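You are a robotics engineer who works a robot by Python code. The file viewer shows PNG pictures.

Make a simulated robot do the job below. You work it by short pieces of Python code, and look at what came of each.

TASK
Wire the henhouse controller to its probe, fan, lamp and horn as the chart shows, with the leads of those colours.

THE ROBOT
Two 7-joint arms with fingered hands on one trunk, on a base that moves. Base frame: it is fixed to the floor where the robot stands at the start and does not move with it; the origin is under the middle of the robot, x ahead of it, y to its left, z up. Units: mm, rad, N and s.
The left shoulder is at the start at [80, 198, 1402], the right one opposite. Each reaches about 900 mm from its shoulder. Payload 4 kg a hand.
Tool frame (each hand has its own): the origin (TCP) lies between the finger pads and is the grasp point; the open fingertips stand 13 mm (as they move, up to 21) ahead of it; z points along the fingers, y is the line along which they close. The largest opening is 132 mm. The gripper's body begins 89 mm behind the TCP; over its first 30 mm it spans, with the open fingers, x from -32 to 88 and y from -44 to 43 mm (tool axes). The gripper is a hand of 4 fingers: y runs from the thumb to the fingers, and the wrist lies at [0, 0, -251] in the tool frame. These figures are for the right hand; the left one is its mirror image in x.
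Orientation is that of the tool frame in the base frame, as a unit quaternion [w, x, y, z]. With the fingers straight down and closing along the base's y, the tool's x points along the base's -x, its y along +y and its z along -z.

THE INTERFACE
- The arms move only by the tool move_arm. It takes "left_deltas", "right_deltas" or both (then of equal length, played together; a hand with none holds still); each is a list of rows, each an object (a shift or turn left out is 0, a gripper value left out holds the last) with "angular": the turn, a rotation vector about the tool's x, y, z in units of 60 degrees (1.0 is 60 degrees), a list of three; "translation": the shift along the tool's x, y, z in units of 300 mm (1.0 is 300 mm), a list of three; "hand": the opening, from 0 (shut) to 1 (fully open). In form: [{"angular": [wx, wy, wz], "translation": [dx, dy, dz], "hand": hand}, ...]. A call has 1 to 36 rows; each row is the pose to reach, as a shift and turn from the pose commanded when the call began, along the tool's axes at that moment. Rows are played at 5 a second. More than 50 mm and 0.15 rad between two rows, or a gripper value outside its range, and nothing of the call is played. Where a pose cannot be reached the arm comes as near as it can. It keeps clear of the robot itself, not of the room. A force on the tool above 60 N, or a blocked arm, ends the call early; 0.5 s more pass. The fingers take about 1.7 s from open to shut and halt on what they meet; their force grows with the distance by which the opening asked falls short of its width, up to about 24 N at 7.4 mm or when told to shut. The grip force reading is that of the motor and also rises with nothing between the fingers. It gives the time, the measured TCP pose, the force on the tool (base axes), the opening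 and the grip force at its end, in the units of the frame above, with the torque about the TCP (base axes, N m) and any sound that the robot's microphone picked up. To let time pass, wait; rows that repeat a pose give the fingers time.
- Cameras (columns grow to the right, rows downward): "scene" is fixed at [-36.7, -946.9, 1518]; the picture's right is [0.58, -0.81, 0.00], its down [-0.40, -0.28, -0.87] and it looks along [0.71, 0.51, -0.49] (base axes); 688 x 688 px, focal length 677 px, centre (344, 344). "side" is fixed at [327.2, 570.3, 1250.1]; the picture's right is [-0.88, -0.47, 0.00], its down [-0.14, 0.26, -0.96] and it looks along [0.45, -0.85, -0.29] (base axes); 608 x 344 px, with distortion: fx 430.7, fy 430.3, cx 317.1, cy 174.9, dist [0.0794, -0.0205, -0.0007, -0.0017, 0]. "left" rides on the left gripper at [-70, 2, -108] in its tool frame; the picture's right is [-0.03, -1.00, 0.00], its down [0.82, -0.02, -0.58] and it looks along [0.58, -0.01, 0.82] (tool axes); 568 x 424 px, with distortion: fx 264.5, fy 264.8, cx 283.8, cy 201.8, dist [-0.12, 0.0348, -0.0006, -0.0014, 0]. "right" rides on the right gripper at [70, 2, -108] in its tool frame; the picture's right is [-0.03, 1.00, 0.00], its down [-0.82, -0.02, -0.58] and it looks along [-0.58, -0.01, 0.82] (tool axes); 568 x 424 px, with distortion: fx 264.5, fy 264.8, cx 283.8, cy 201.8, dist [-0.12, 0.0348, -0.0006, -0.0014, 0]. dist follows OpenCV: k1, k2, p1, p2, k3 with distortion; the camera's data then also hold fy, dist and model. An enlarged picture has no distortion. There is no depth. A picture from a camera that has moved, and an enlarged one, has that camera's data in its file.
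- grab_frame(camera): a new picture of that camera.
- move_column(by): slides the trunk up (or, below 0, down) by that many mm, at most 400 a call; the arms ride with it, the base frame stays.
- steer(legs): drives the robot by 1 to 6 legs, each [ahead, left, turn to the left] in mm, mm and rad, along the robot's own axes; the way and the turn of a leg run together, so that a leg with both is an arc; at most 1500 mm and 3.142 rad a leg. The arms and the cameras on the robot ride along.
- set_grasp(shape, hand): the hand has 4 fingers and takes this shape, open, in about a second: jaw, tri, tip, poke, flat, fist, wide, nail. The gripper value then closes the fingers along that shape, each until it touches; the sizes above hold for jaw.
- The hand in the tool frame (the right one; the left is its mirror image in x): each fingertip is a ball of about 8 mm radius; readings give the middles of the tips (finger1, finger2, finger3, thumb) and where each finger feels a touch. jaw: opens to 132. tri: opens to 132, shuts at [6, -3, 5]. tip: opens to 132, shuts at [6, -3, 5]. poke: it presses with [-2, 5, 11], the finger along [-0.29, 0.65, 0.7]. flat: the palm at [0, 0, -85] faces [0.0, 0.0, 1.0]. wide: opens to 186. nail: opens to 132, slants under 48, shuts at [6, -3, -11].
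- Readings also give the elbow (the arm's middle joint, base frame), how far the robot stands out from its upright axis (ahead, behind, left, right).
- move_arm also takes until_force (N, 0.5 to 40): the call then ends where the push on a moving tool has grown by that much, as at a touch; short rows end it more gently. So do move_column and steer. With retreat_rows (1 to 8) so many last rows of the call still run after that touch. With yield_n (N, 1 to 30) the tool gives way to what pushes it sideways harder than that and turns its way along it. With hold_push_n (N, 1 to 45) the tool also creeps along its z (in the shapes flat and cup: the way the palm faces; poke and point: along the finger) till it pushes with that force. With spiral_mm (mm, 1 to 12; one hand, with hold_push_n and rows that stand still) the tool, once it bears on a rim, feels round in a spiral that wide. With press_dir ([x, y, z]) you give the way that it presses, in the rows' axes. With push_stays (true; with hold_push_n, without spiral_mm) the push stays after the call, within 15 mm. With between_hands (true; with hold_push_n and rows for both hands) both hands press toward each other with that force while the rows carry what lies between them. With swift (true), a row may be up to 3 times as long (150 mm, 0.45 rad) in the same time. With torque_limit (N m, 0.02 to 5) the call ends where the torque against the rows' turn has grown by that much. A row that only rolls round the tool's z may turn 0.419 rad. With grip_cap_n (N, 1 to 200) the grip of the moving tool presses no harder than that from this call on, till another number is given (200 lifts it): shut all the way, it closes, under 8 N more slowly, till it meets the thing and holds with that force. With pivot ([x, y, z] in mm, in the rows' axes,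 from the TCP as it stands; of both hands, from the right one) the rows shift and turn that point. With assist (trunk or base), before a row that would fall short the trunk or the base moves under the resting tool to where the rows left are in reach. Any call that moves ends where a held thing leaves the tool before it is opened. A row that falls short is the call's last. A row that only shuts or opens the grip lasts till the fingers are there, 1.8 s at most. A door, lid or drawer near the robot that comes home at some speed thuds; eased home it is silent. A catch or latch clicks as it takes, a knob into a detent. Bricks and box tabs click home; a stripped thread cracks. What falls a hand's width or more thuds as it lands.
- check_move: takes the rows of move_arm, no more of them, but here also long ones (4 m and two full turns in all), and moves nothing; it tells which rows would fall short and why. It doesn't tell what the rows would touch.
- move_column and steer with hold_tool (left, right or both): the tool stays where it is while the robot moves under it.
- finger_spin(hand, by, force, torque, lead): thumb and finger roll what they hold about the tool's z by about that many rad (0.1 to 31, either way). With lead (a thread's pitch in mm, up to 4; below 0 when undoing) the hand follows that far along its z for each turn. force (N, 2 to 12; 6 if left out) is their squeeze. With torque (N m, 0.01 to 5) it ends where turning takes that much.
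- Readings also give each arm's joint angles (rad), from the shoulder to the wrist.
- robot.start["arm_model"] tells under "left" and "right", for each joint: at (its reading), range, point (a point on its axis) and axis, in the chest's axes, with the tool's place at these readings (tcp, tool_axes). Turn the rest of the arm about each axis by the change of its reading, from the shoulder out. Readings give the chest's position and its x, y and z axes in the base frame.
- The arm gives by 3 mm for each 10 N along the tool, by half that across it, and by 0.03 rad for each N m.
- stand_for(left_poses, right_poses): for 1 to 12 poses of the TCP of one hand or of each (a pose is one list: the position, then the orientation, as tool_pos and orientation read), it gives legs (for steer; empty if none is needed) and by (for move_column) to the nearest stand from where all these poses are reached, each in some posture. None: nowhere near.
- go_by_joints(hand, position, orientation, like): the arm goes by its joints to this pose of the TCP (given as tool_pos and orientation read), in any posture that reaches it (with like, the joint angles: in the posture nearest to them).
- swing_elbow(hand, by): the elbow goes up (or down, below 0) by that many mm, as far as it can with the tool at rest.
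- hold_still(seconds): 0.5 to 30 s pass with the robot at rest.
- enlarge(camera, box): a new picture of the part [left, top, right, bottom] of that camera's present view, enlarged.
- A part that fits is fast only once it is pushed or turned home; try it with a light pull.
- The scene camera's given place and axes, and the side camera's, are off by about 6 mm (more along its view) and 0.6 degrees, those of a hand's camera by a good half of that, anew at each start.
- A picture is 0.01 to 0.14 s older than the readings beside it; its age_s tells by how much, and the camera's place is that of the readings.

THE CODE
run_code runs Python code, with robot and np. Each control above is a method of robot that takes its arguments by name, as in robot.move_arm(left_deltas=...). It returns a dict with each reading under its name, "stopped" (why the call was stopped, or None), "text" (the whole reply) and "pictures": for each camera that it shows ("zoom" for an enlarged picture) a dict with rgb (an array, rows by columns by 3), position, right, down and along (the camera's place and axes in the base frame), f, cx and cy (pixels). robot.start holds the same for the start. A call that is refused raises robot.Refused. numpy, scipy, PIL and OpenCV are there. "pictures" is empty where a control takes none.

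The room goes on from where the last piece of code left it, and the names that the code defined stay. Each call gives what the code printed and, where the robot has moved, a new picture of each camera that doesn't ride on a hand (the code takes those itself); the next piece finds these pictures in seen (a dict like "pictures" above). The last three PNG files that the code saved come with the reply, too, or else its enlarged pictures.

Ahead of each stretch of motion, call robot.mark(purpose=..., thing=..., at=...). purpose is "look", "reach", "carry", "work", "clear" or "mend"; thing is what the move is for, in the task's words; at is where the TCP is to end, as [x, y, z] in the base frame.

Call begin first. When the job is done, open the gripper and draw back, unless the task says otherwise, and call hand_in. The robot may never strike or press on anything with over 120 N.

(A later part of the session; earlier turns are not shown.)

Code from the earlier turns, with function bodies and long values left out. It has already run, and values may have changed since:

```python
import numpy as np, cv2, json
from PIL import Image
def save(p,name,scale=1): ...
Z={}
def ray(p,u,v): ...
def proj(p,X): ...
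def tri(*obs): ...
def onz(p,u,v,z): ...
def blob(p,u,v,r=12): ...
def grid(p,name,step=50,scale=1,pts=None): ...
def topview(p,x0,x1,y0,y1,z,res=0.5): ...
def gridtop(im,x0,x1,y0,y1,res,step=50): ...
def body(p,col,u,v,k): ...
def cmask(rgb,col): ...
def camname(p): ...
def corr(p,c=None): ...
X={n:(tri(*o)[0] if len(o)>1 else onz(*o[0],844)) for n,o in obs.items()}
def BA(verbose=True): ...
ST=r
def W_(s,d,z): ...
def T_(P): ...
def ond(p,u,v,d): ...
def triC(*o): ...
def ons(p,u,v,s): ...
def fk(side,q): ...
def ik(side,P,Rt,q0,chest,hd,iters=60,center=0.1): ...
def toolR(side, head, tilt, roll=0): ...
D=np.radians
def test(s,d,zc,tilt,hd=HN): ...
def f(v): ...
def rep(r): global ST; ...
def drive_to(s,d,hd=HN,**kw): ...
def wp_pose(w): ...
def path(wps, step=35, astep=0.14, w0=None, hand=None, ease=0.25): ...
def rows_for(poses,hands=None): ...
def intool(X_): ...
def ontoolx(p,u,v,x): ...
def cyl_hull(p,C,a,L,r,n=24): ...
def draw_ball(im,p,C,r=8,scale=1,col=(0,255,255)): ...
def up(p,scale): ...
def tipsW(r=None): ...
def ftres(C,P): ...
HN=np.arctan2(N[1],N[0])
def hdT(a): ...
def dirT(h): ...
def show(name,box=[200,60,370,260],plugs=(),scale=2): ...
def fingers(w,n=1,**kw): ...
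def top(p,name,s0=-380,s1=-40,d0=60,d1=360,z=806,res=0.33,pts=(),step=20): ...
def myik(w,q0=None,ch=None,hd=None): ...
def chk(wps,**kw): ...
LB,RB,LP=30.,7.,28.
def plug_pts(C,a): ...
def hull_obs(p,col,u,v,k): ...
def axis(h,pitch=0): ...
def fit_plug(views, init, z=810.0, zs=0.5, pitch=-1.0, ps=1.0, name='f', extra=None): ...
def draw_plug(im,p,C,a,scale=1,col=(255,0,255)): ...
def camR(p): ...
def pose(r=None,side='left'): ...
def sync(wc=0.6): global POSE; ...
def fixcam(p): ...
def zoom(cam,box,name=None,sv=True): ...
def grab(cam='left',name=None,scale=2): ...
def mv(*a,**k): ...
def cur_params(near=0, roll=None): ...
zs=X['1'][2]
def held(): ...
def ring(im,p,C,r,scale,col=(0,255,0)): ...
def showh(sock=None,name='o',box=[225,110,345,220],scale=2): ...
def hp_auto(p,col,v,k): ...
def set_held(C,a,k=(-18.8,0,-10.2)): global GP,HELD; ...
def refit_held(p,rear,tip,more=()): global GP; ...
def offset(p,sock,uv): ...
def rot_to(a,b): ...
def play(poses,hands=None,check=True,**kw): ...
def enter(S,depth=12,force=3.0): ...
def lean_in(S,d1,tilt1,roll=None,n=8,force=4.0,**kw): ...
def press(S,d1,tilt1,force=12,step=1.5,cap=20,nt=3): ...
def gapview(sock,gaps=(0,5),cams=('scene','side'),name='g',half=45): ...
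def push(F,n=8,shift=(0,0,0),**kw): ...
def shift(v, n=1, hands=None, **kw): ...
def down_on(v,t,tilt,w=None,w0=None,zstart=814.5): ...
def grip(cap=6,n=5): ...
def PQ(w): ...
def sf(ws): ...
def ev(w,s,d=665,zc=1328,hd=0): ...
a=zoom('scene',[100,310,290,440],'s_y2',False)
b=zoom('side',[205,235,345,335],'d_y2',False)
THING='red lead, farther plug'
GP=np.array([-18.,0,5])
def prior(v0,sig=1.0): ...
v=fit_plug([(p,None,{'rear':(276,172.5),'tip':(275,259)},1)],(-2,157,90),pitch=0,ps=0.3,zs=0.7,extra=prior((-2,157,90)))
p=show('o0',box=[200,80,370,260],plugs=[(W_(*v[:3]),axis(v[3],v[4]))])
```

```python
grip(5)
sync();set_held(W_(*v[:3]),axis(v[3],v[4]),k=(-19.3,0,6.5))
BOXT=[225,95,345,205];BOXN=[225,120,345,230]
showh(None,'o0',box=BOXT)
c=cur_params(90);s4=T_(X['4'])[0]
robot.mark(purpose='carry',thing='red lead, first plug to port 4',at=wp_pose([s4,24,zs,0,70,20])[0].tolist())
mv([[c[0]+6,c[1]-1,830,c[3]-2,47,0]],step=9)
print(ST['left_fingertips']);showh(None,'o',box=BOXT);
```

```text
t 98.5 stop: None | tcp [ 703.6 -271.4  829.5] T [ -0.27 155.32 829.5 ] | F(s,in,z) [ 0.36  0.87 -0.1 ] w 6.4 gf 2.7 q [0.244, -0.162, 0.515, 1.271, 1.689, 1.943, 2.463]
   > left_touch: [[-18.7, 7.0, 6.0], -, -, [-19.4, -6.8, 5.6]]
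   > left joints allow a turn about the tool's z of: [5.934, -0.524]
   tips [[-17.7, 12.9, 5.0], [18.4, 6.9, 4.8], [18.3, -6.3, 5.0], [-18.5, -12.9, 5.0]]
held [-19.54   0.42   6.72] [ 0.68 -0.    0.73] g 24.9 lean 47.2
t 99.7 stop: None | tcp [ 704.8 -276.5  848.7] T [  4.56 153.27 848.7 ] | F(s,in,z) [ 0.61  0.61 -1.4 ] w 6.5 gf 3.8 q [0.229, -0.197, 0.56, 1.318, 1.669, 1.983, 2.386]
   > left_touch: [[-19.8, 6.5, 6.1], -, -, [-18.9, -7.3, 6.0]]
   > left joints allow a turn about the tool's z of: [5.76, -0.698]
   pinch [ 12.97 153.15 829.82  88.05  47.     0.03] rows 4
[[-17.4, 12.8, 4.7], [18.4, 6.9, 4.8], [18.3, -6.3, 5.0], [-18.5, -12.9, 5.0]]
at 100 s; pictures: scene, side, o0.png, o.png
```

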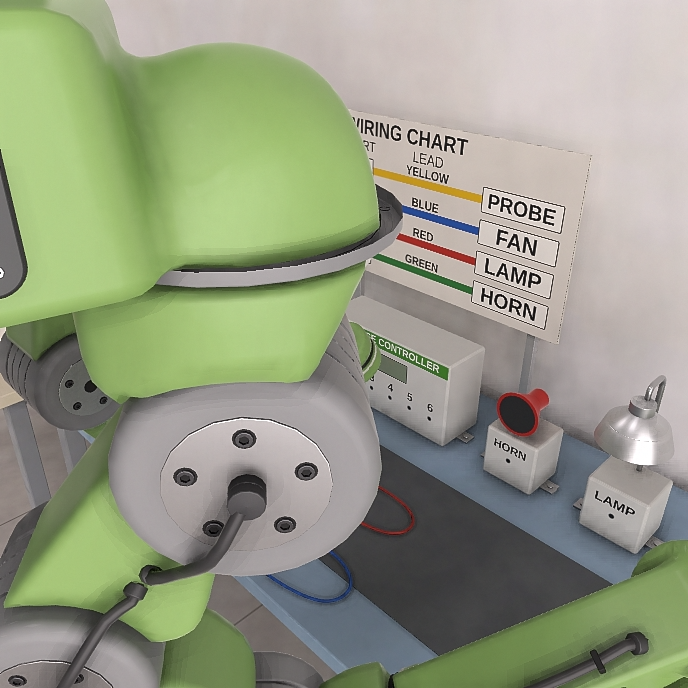

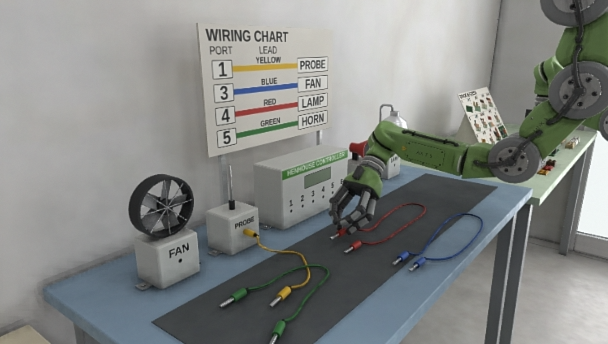

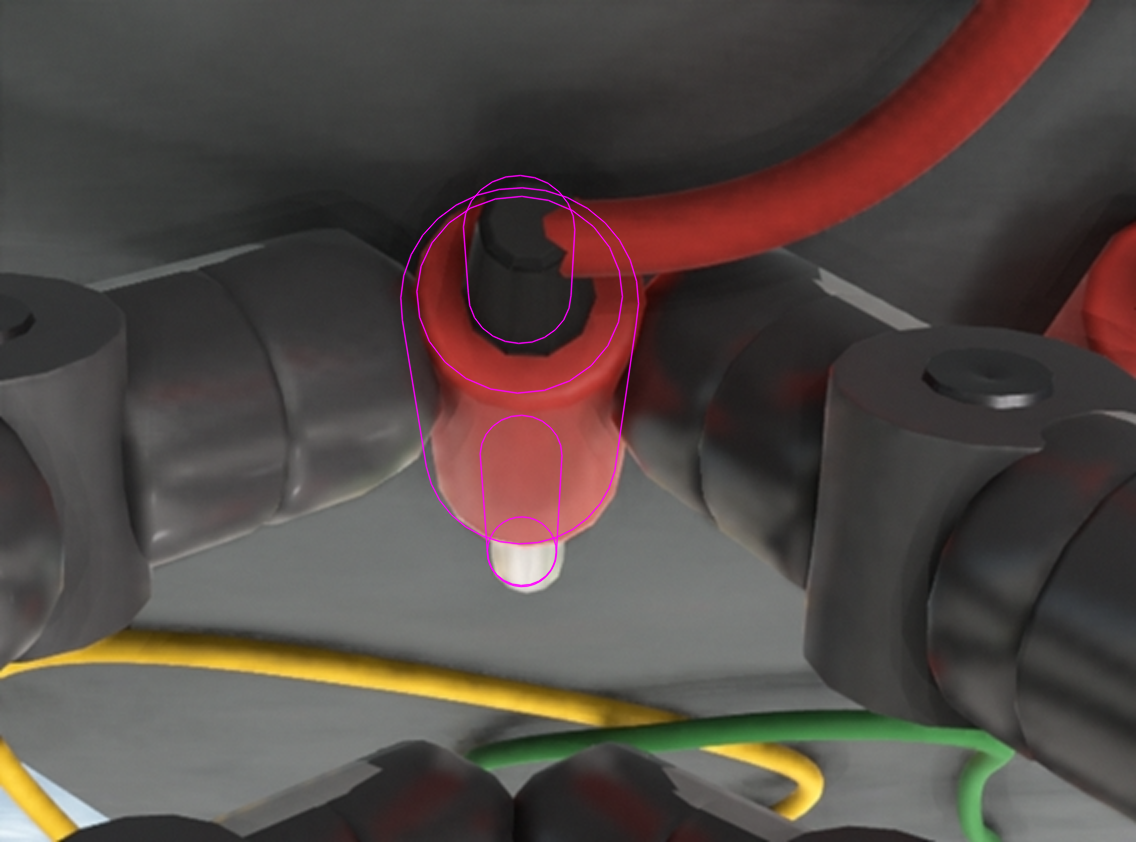

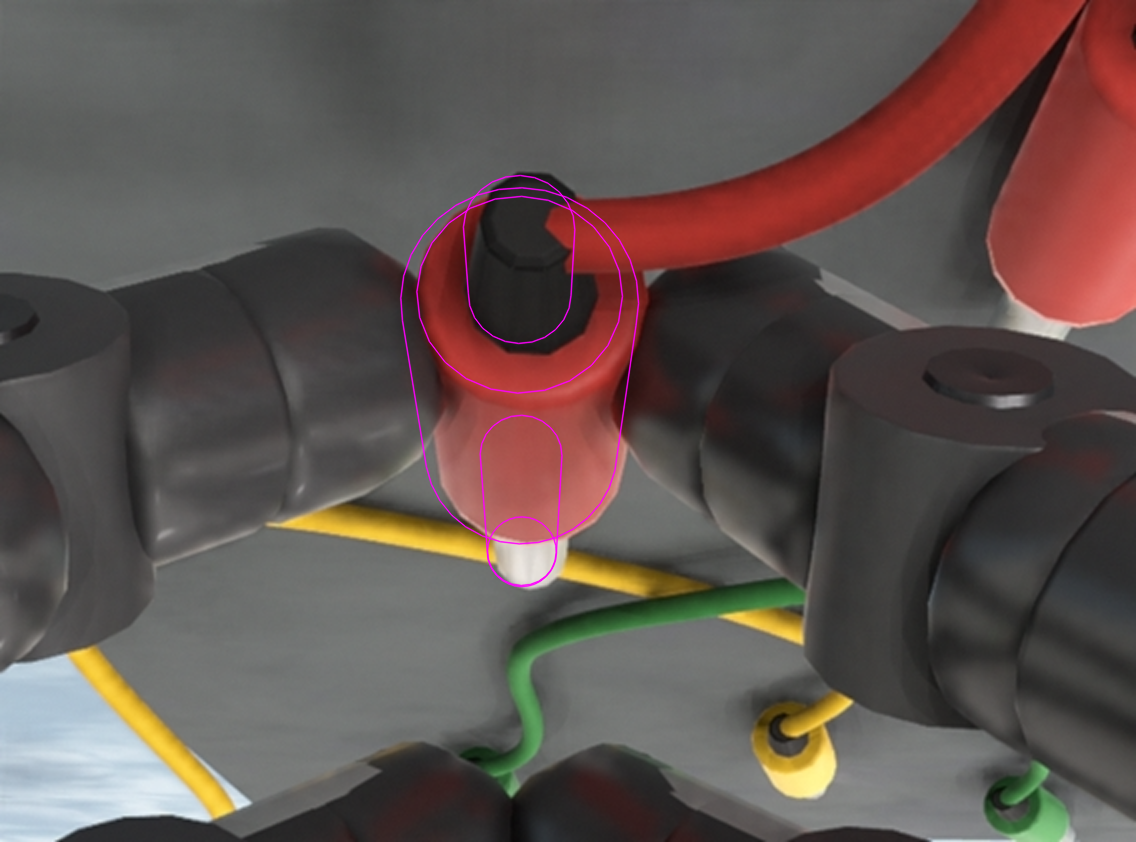

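```python
chk([[65,125,852,52,47.2,8],[s4-6,82,zs+2,6,47.2,20],[s4,66,zs+0.5,0,47.2,22],[s4,42,zs,0,47.2,22],[s4,42,zs,0,73,22],[s4,20,zs,0,73,22]])
mv([[65,125,852,52,47.2,8],[s4-6,82,zs+2,6,47.2,20],[s4,66,zs+0.5,0,47.2,22]],step=30,astep=0.14)
def crop(p,name='c',half=(90,135),c=None):
    C,a=held();uv=proj(corr(p),C+a*12) if c is None else c
    x0=int(uv[0]-half[0]);y0=max(0,int(uv[1]-half[1]));x1=x0+2*half[0];y1=min(p['rgb'].shape[0],y0+2*half[1])
    cr=p['rgb'][y0:y1,x0:x1].astype(float);cr=np.clip((cr/255)**0.75*255*1.1,0,255).astype(np.uint8)
    im=cv2.resize(cr,None,fx=4,fy=4,interpolation=cv2.INTER_CUBIC)
    for x in range((x0//20+1)*20,x1,20):
        cv2.putText(im,str(x),((x-x0)*4-10,12),0,0.4,(255,0,255),1)
        for y in range((y0//20+1)*20,y1,20): cv2.drawMarker(im,((x-x0)*4+2,(y-y0)*4+2),(0,255,255),cv2.MARKER_CROSS,5,1)
    for y in range((y0//20+1)*20,y1,20): cv2.putText(im,str(y),(2,(y-y0)*4+6),0,0.4,(255,0,255),1)
    Image.fromarray(im).save(name+'.png')
print(ST['left_fingertips']);p=showh('4','o',box=BOXT);crop(p);grab('left','l',1.5);print(cur_params(0))
```

```text
17 every row is in reach
t 102.9 stop: None | tcp [ 775.  -428.7  862.1] T [142.71  58.38 862.1 ] | F(s,in,z) [-0.23  0.77  0.5 ] w 5.8 gf 5.1 q [0.164, -0.475, 0.586, 1.581, 2.461, 1.035, 1.314]
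   > left_touch: [[-20.2, 5.4, 5.8], -, -, [-18.9, -7.2, 6.6]]
   > left joints allow a turn about the tool's z of: [3.142, -1.745]
   pinch [135.98  66.75 844.44   0.13  47.16  22.2 ] rows 13
[[-17.4, 12.8, 4.7], [17.7, 6.8, 3.6], [18.4, -4.8, 3.9], [-18.5, -12.9, 5.0]]
[134.94  68.07 844.94   0.1   47.15  22.16]
at 103 s; pictures: scene, side, o.png, c.png, l.png
```

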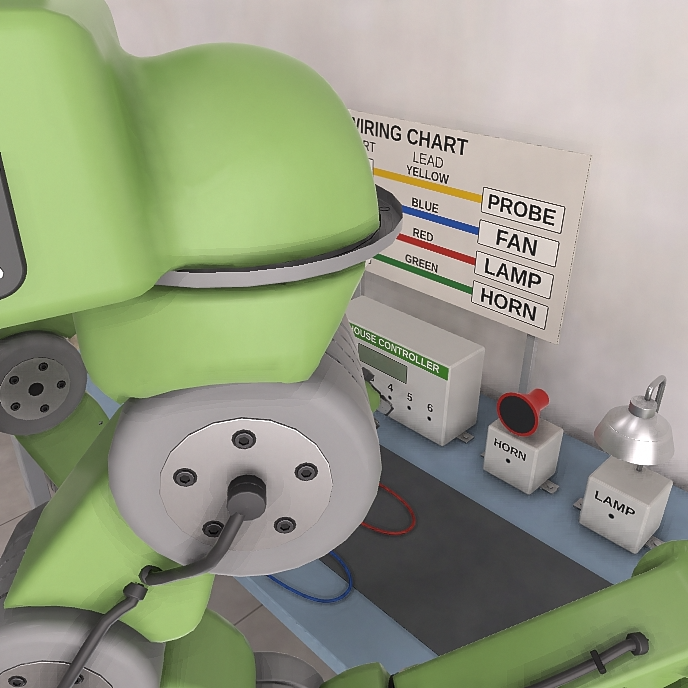

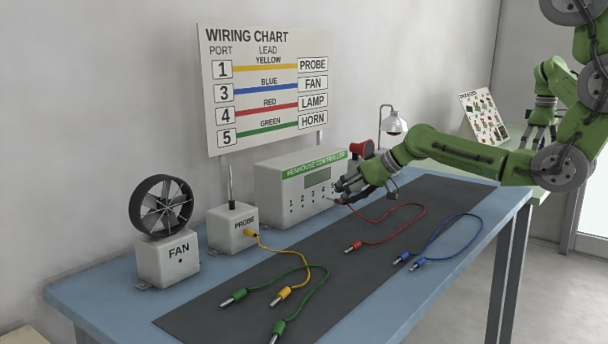

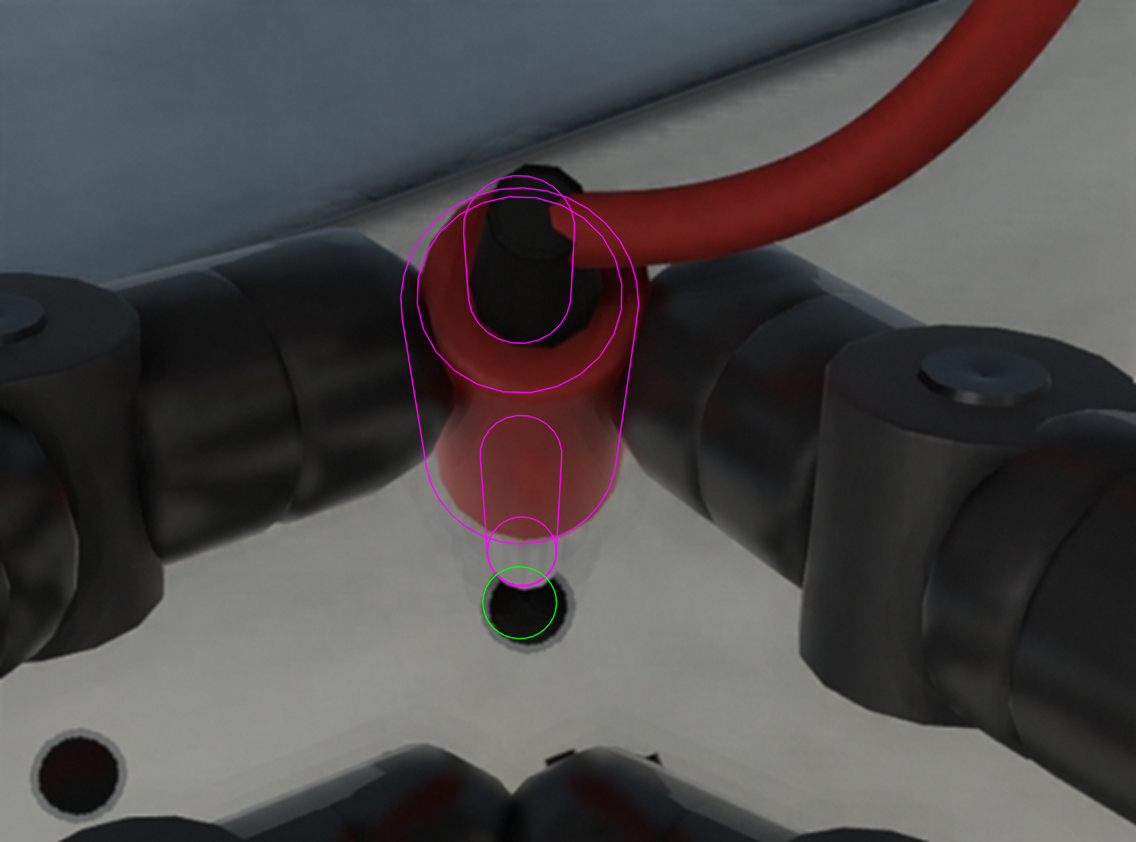

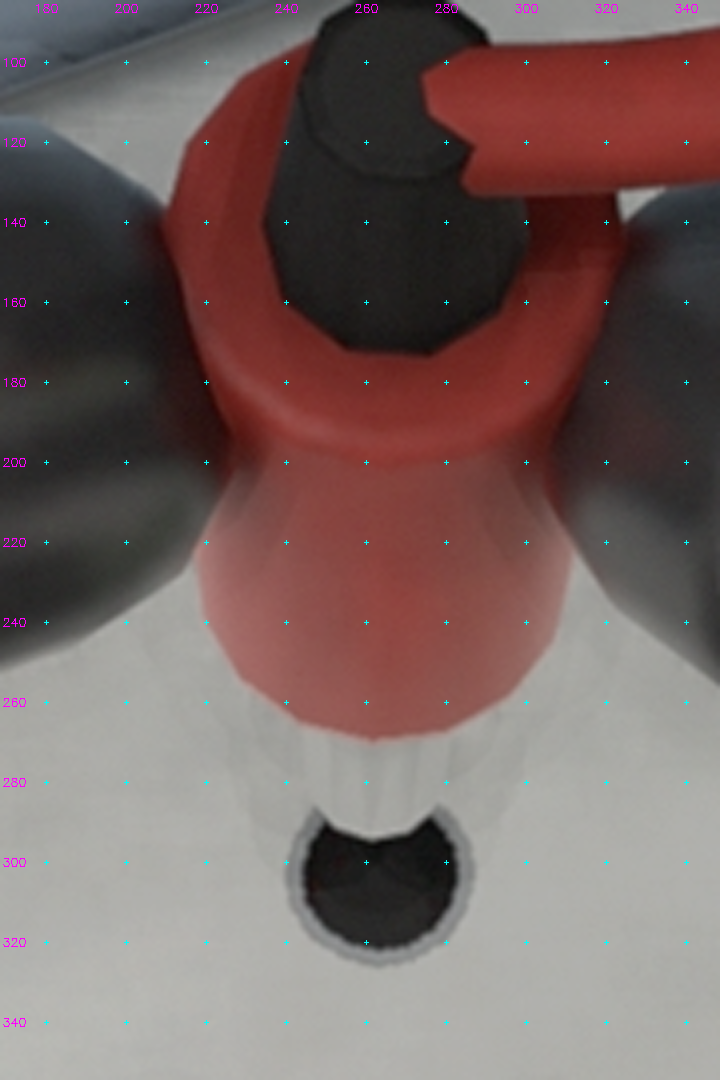

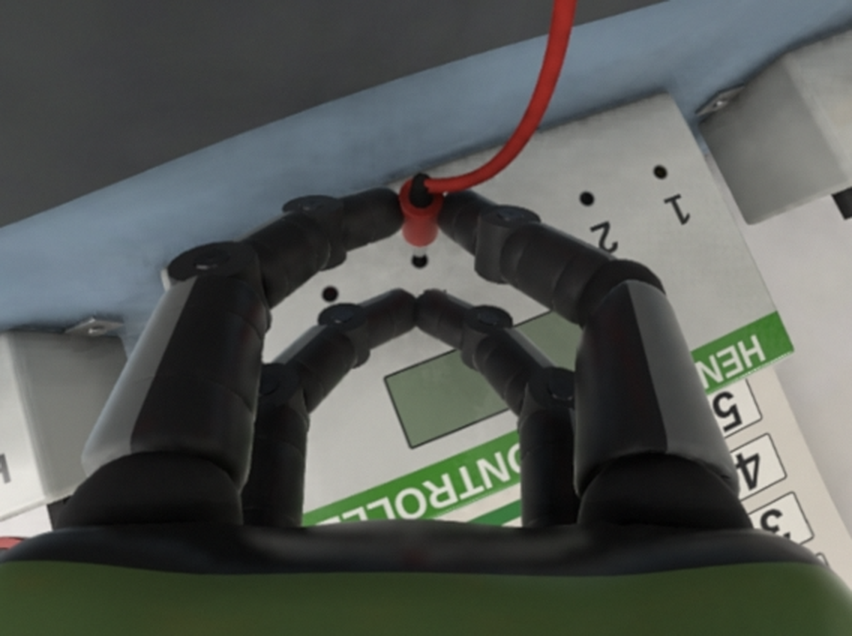

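```python
KT=(-19.3,0,6.5);KN=(-18.8,0,-10.2);KK=KT
def set_held(C,a,k=None):
    global GP,HELD
    P,Rm=pose();c=Rm.T@(C-P);at=Rm.T@a;t=(np.array(KK if k is None else k)-c)@at
    GP=c+t*at;HELD=dict(c=c,a=at,g=LB/2-t);print('held',GP,at,'g',round(HELD['g'],1),'lean',np.degrees(np.arctan2(at[2],at[0])).round(1))
refit_held(Z['o'],(267.3,141),(262,277.5))
S=offset(Z['o'],'4',(263.5,303))
robot.mark(purpose='work',thing='red plug into port 4',at=wp_pose([s4,24,zs,0,73,22])[0].tolist())
r=enter(S,depth=11.5)
assert r['stopped'] is None
p=showh('4','o0',box=BOXT);print(cur_params(0))
```

```text
refit [ 0.14  0.84 -0.11 -0.62  0.78]
held [-19.97  -0.44   7.15] [0.69 0.01 0.72] g 24.9 lean 46.2
socket seen [134.33  -0.   846.1 ] map [134.92   0.03 845.43] tip [134.51  13.16 845.45] plug heading,pitch -0.6 0.8
t 105.2 stop: None | tcp [ 798.7 -431.7  865.1] T [141.67  34.51 865.1 ] | F(s,in,z) [-0.2  -2.37  0.  ] w 5.8 gf 5.3 q [0.164, -0.389, 0.59, 1.51, 2.45, 1.075, 1.297]
   > left_touch: [[-20.4, 6.2, 6.0], -, -, [-19.1, -6.4, 5.8]]
   > left joints allow a turn about the tool's z of: [4.363, -1.745]
   pinch [134.02  43.18 847.31   0.33  46.31  22.1 ] torque [0.0, 0.05, 0.0] tips [[-17.4, 12.8, 4.7], [17.7, 6.8, 3.6], [18.4, -4.8, 3.9], [-18.5, -12.9, 5.0]]
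[134.3   43.22 846.59   0.36  46.31  22.08]
at 105 s; pictures: scene, side, o0.png
```

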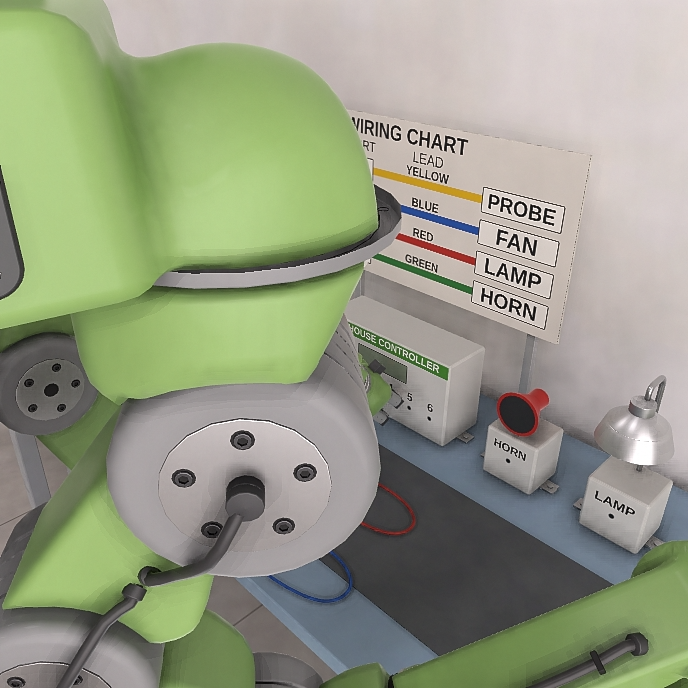

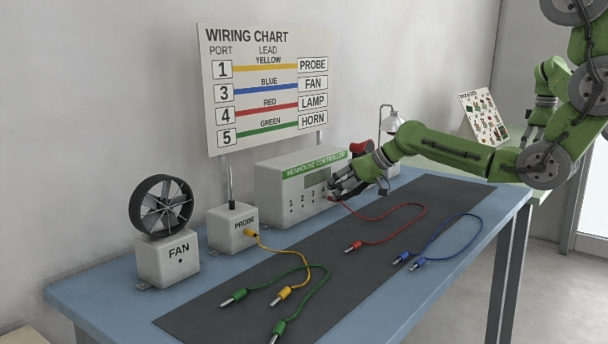

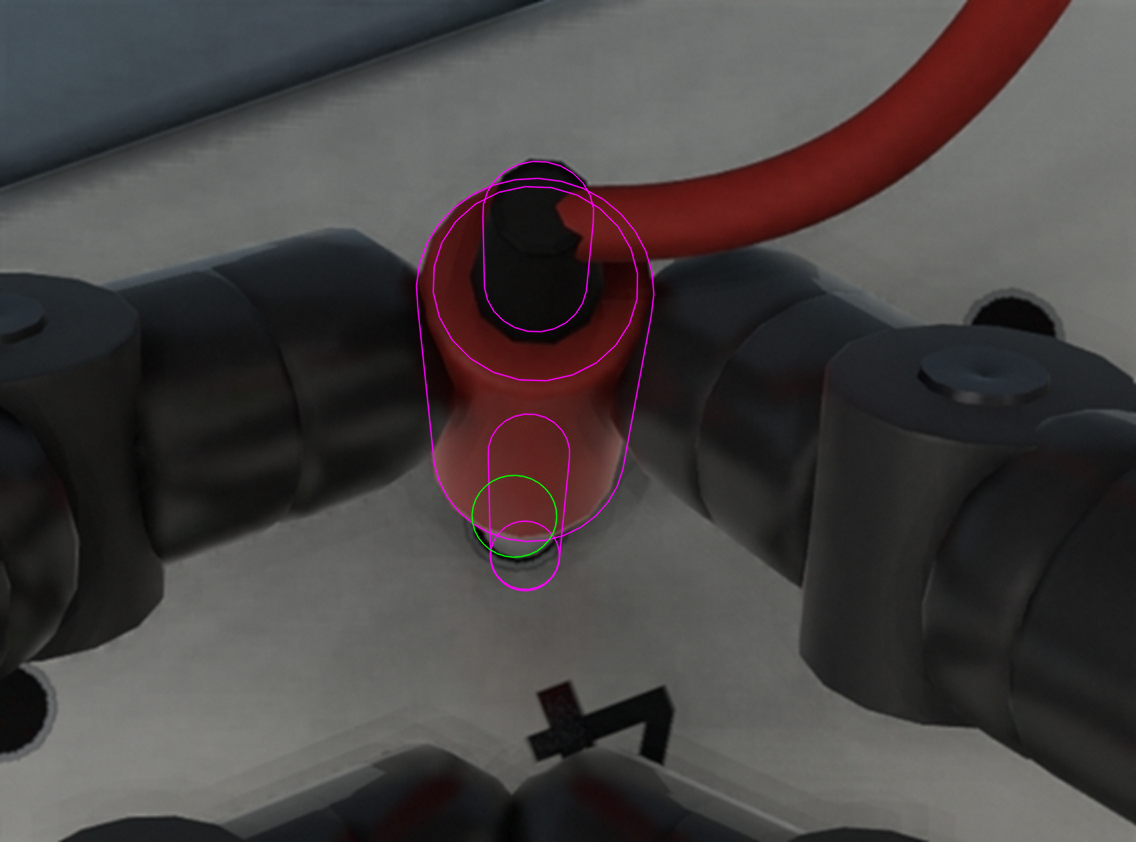

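```python
c=cur_params(0)
r=lean_in([S[0],0,S[2]+0.2],c[1]-0.3,72,n=7,force=6)
def rear_depth(p):
    # distance of the plug's rear face from its apparent width
    return None
p=showh('4','o0',box=BOXT);print(cur_params(0))
fingers(0,n=3,grip_cap_n=24)
p=showh('4','o',box=BOXT);print(cur_params(0));gapview('4',(0,18),cams=('side',))
```

```text
t 107.2 stop: None | tcp [ 790.8 -431.8  866.9] T [143.1   42.28 866.9 ] | F(s,in,z) [0.95 0.37 1.6 ] w 6.0 gf 3.2 q [0.295, -0.459, 0.38, 1.527, 2.761, 0.202, 1.459]
   > left_touch: [[-20.5, 5.8, 6.0], -, -, [-20.8, -6.1, 5.7]]
   > left joints allow a turn about the tool's z of: [2.269, -1.571]
   pinch [134.73  41.65 847.42   0.37  72.15  22.05] torque [0.01, 0.0, -0.06] tips [[-17.4, 11.3, 4.6], [18.2, 7.5, 5.2], [18.8, -5.9, 5.1], [-18.0, -11.7, 5.3]]
[133.95  41.66 846.87   0.37  72.18  22.09]
t 108.3 stop: None | tcp [ 791.  -433.1  870.1] T [144.35  41.86 870.1 ] | F(s,in,z) [5.8  1.09 5.  ] w 3.9 gf 23.6 q [0.291, -0.459, 0.382, 1.531, 2.759, 0.202, 1.461]
   > left joints allow a turn about the tool's z of: [2.269, -1.571]
   tips [[-17.8, 6.9, 3.2], [17.6, 5.1, 4.3], [18.2, -3.8, 3.7], [-17.7, -3.8, 1.9]]
[136.3   42.45 850.58   0.33  72.49  22.16]
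at 108 s; pictures: scene, side, o0.png, o.png, g.png
```

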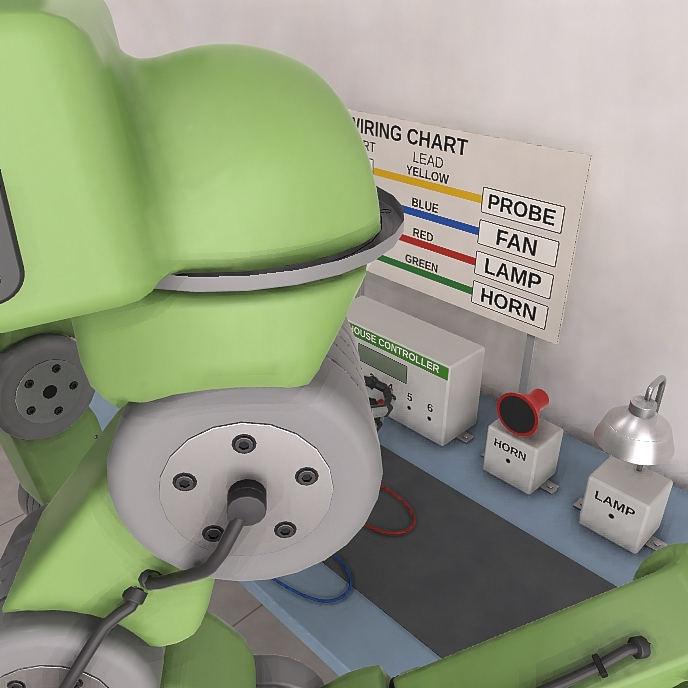

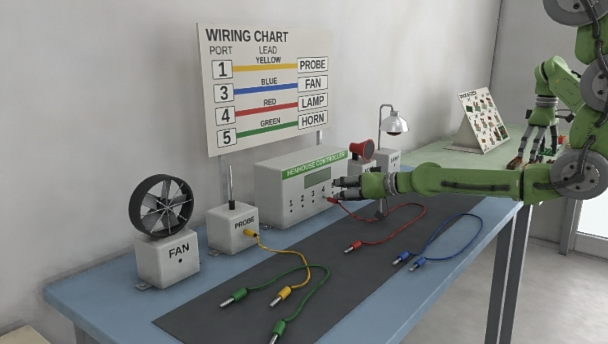

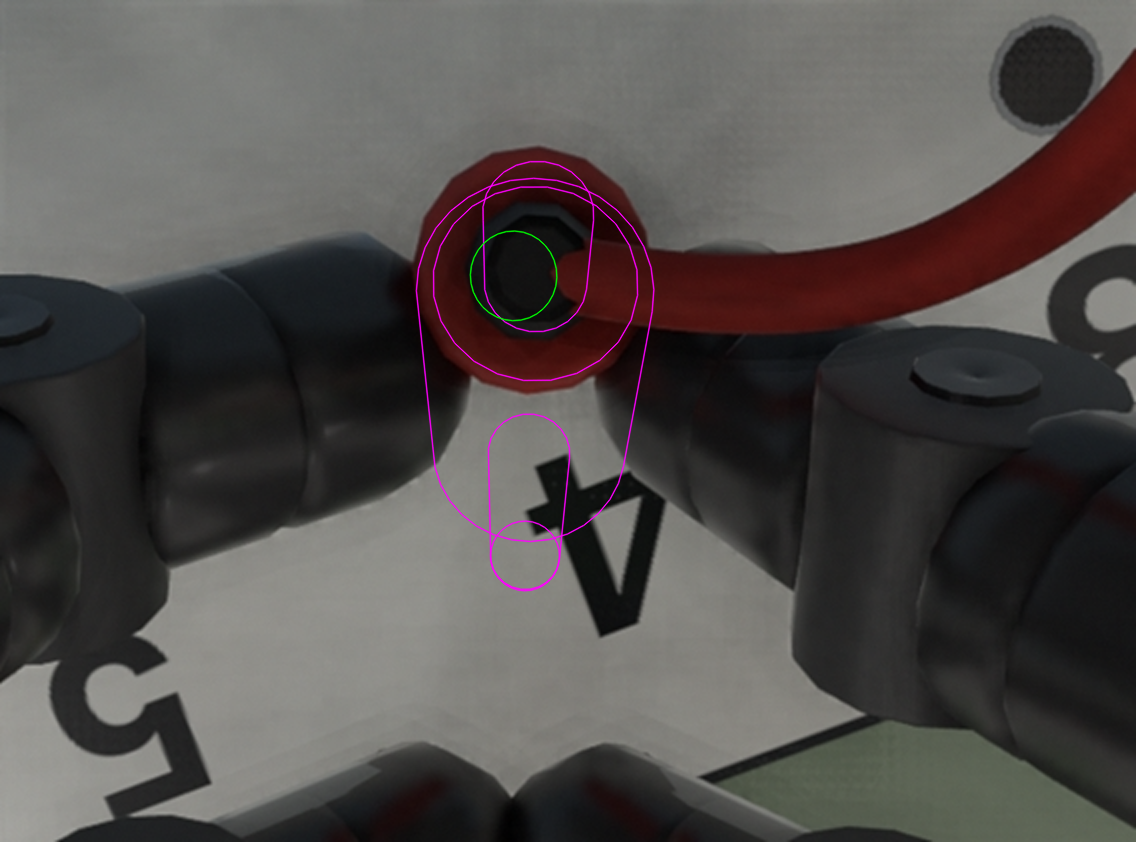

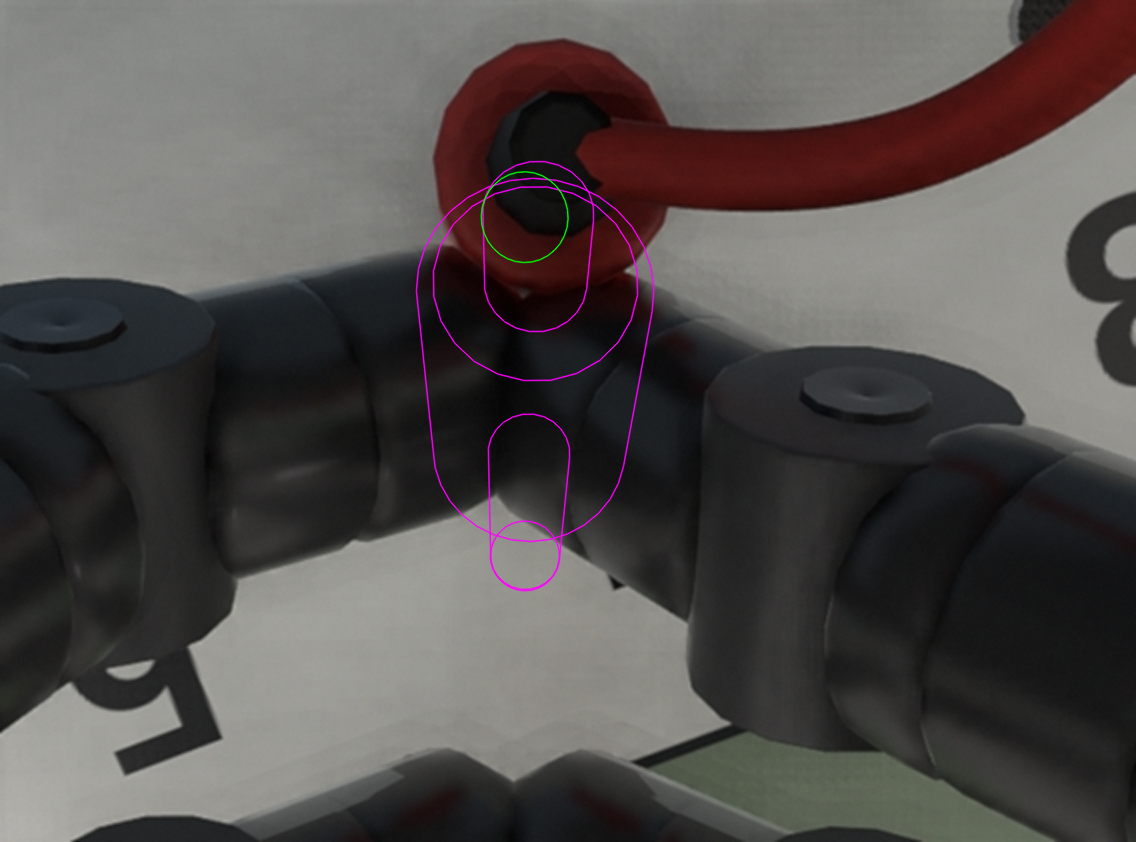

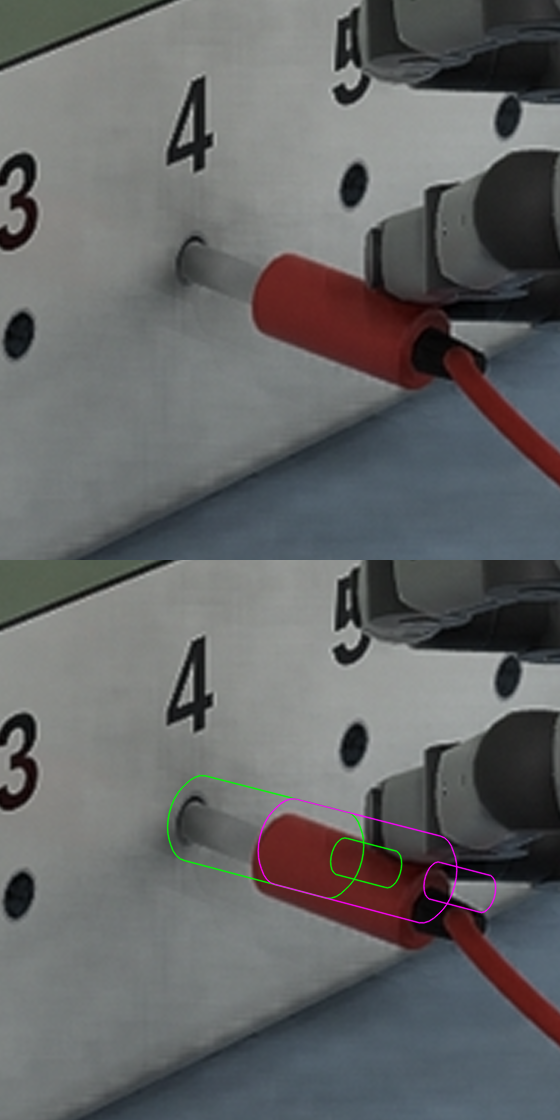

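```python
robot.mark(purpose='mend',thing='red plug in port 4 (pads rode over it)',at=(pose()[0]+np.array([0,0,-6])).tolist())
fingers(22)
GP=np.array([-18.,0,5]);sync();print(cur_params(0))
p=show('o',box=BOXT);gapview('4',(0,18),cams=('side',))
```

```text
t 109.8 stop: None | tcp [ 791.9 -432.   868.5] T [143.11  41.16 868.5 ] | F(s,in,z) [0.05 0.92 0.2 ] w 22.8 gf 0.1 q [0.291, -0.461, 0.38, 1.532, 2.756, 0.204, 1.463]
   > left joints allow a turn about the tool's z of: [2.443, -1.571]
   tips [[-18.2, 19.3, 5.2], [18.7, 18.6, 5.7], [17.6, -19.0, 5.4], [-18.3, -18.5, 5.1]]
[136.72  42.19 851.68   0.28  72.43  22.11]
at 110 s; pictures: scene, side, o.png, g.png
```

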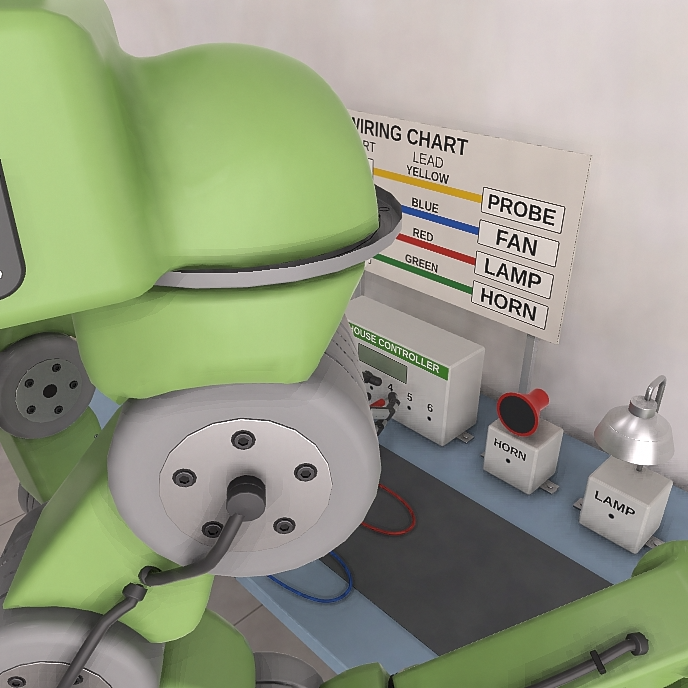

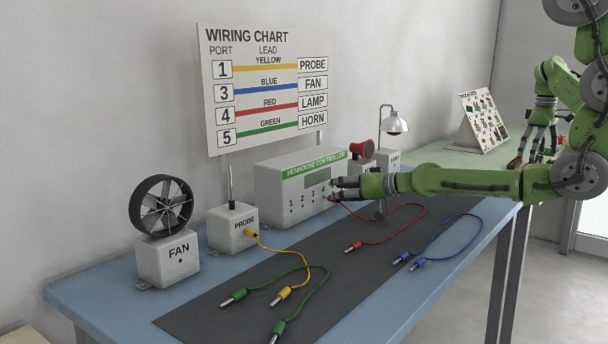

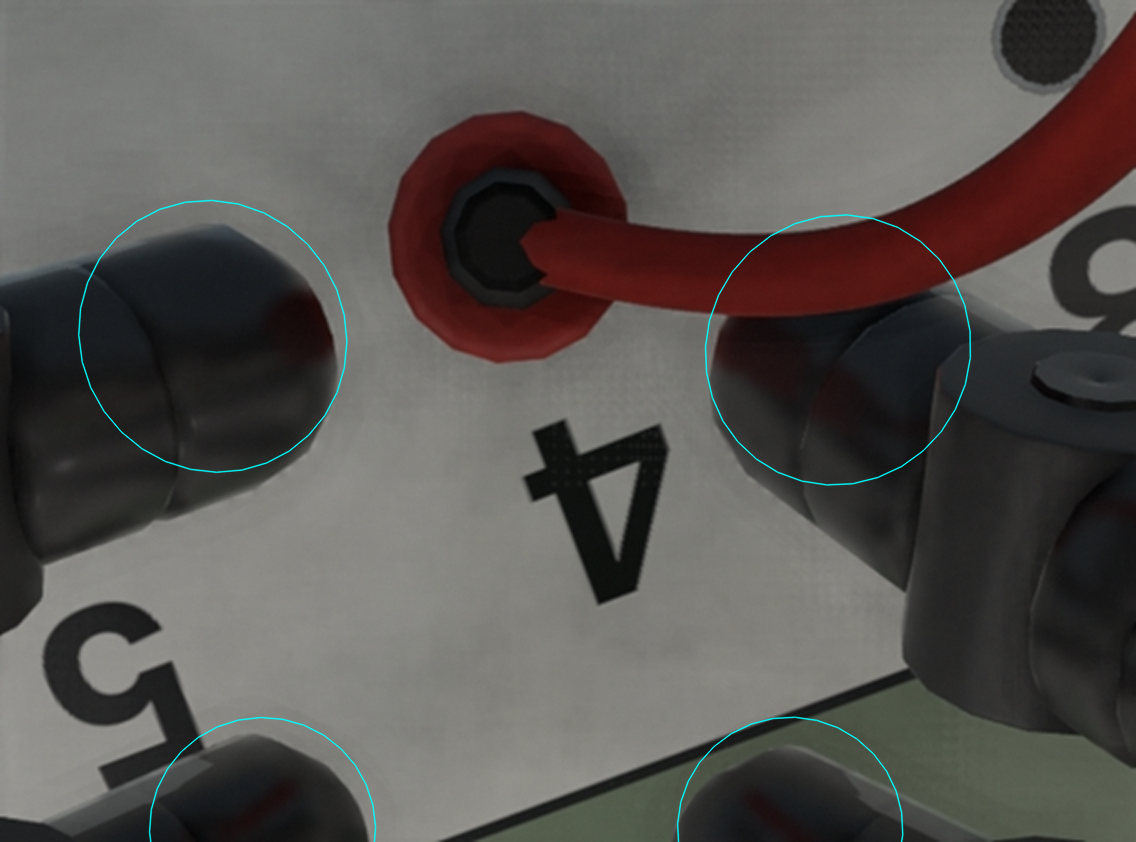

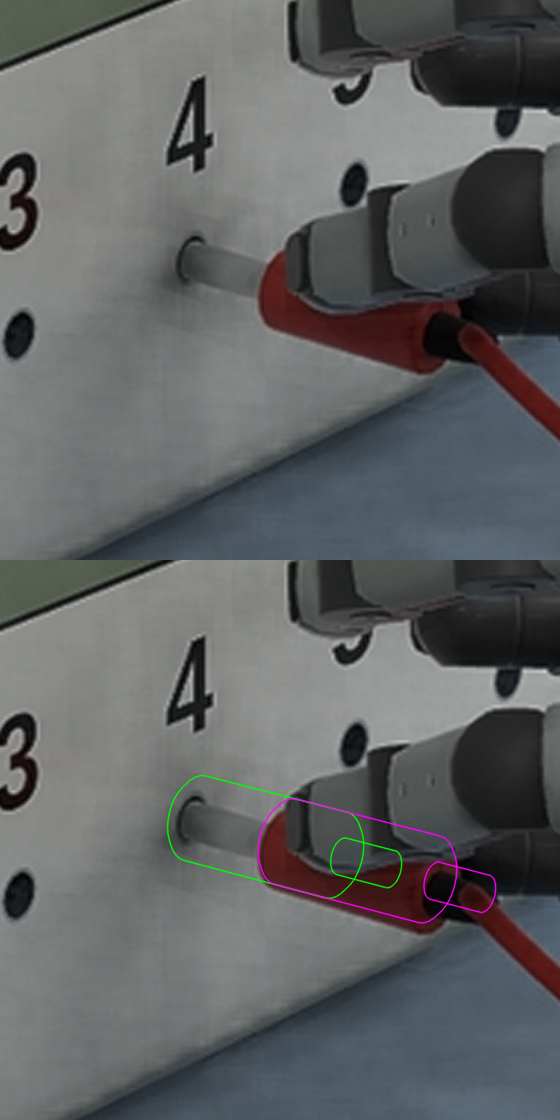

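```python
def regrip(p,uv,gap,sock,g=26.5,cap=24):
    Rr=T_(ond(p,*uv,gap+LB));S_=np.array(SK);k=(gap+g)/(gap+LB)
    G=np.array([S_[0]+k*(Rr[0]-S_[0]),gap+g,S_[2]+k*(Rr[2]-S_[2])]);c=cur_params(0);print('rear',Rr,'target',G,'now',c)
    shift(G-c[:3],2)
    sync();print(cur_params(0));return G
SK=S
G=regrip(Z['o'],(254,118.3),18.5,'4')
p=show('o0',box=BOXT)
```

```text
rear [134.99  48.5  844.44] target [134.94  45.   844.56] now [136.72  42.19 851.68   0.28  72.43  22.11]
t 110.5 stop: None | tcp [ 786.4 -429.7  858.8] T [141.77  46.97 858.8 ] | F(s,in,z) [-0.08  0.49  0.  ] w 22.3 gf 0.0 q [0.302, -0.464, 0.38, 1.51, 2.798, 0.178, 1.436]
   > left joints allow a turn about the tool's z of: [2.793, -1.571]
   pinch [134.86  47.77 841.46  -0.03  72.    21.75] torque [0.03, 0.03, -0.01] tips [[-18.2, 19.3, 5.2], [18.7, 18.6, 5.7], [17.6, -19.0, 5.4], [-18.3, -18.5, 5.1]]
[135.27  47.6  841.29   0.04  72.02  21.82]
at 111 s; pictures: scene, side, o0.png
```

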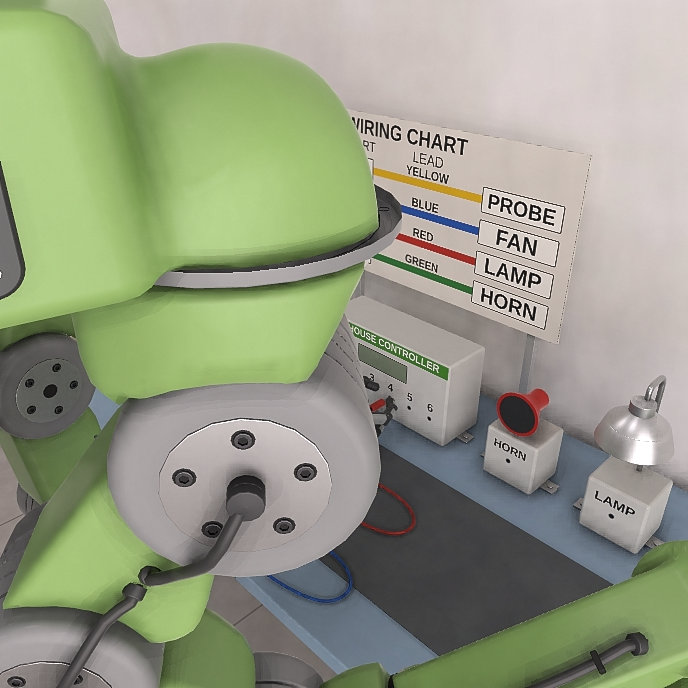

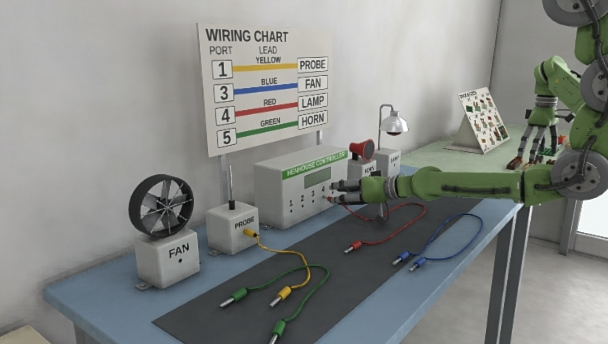

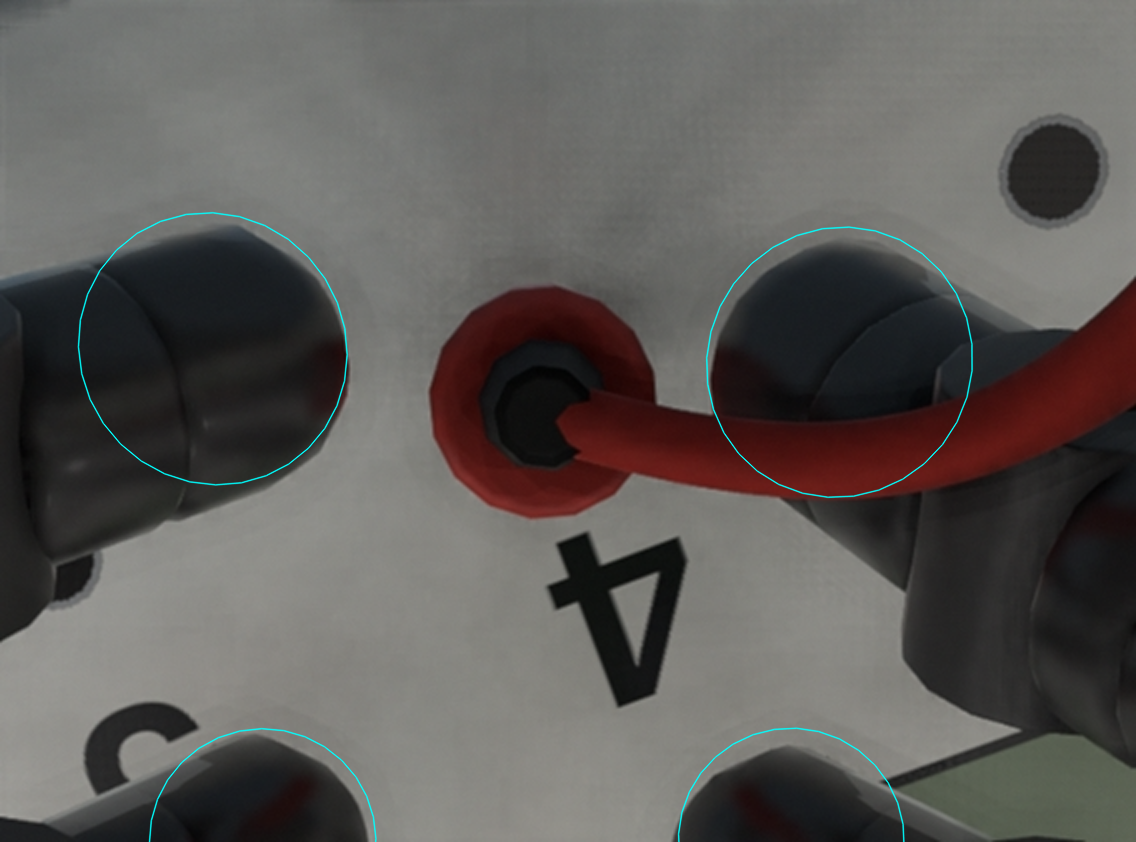

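```python
G=regrip(Z['o0'],(271.3,201.3),18.5,'4')
p=show('o0',box=BOXT)
```

```text
rear [135.13  48.5  843.9 ] target [135.07  45.   844.06] now [135.27  47.6  841.29   0.04  72.02  21.82]
t 111.2 stop: None | tcp [ 790.4 -428.5  861.6] T [139.92  43.23 861.6 ] | F(s,in,z) [-0.14  0.79  0.5 ] w 22.3 gf 0.1 q [0.304, -0.464, 0.393, 1.506, 2.817, 0.185, 1.415]
   > left joints allow a turn about the tool's z of: [2.793, -1.571]
   pinch [133.    44.03 844.26  -0.03  72.    21.75] torque [0.0, -0.02, -0.02] tips [[-18.2, 19.3, 5.2], [18.7, 18.6, 5.7], [17.6, -19.0, 5.4], [-18.3, -18.5, 5.1]]
[134.38  44.14 844.69   0.01  72.05  21.75]
at 111 s; pictures: scene, side, o0.png
```

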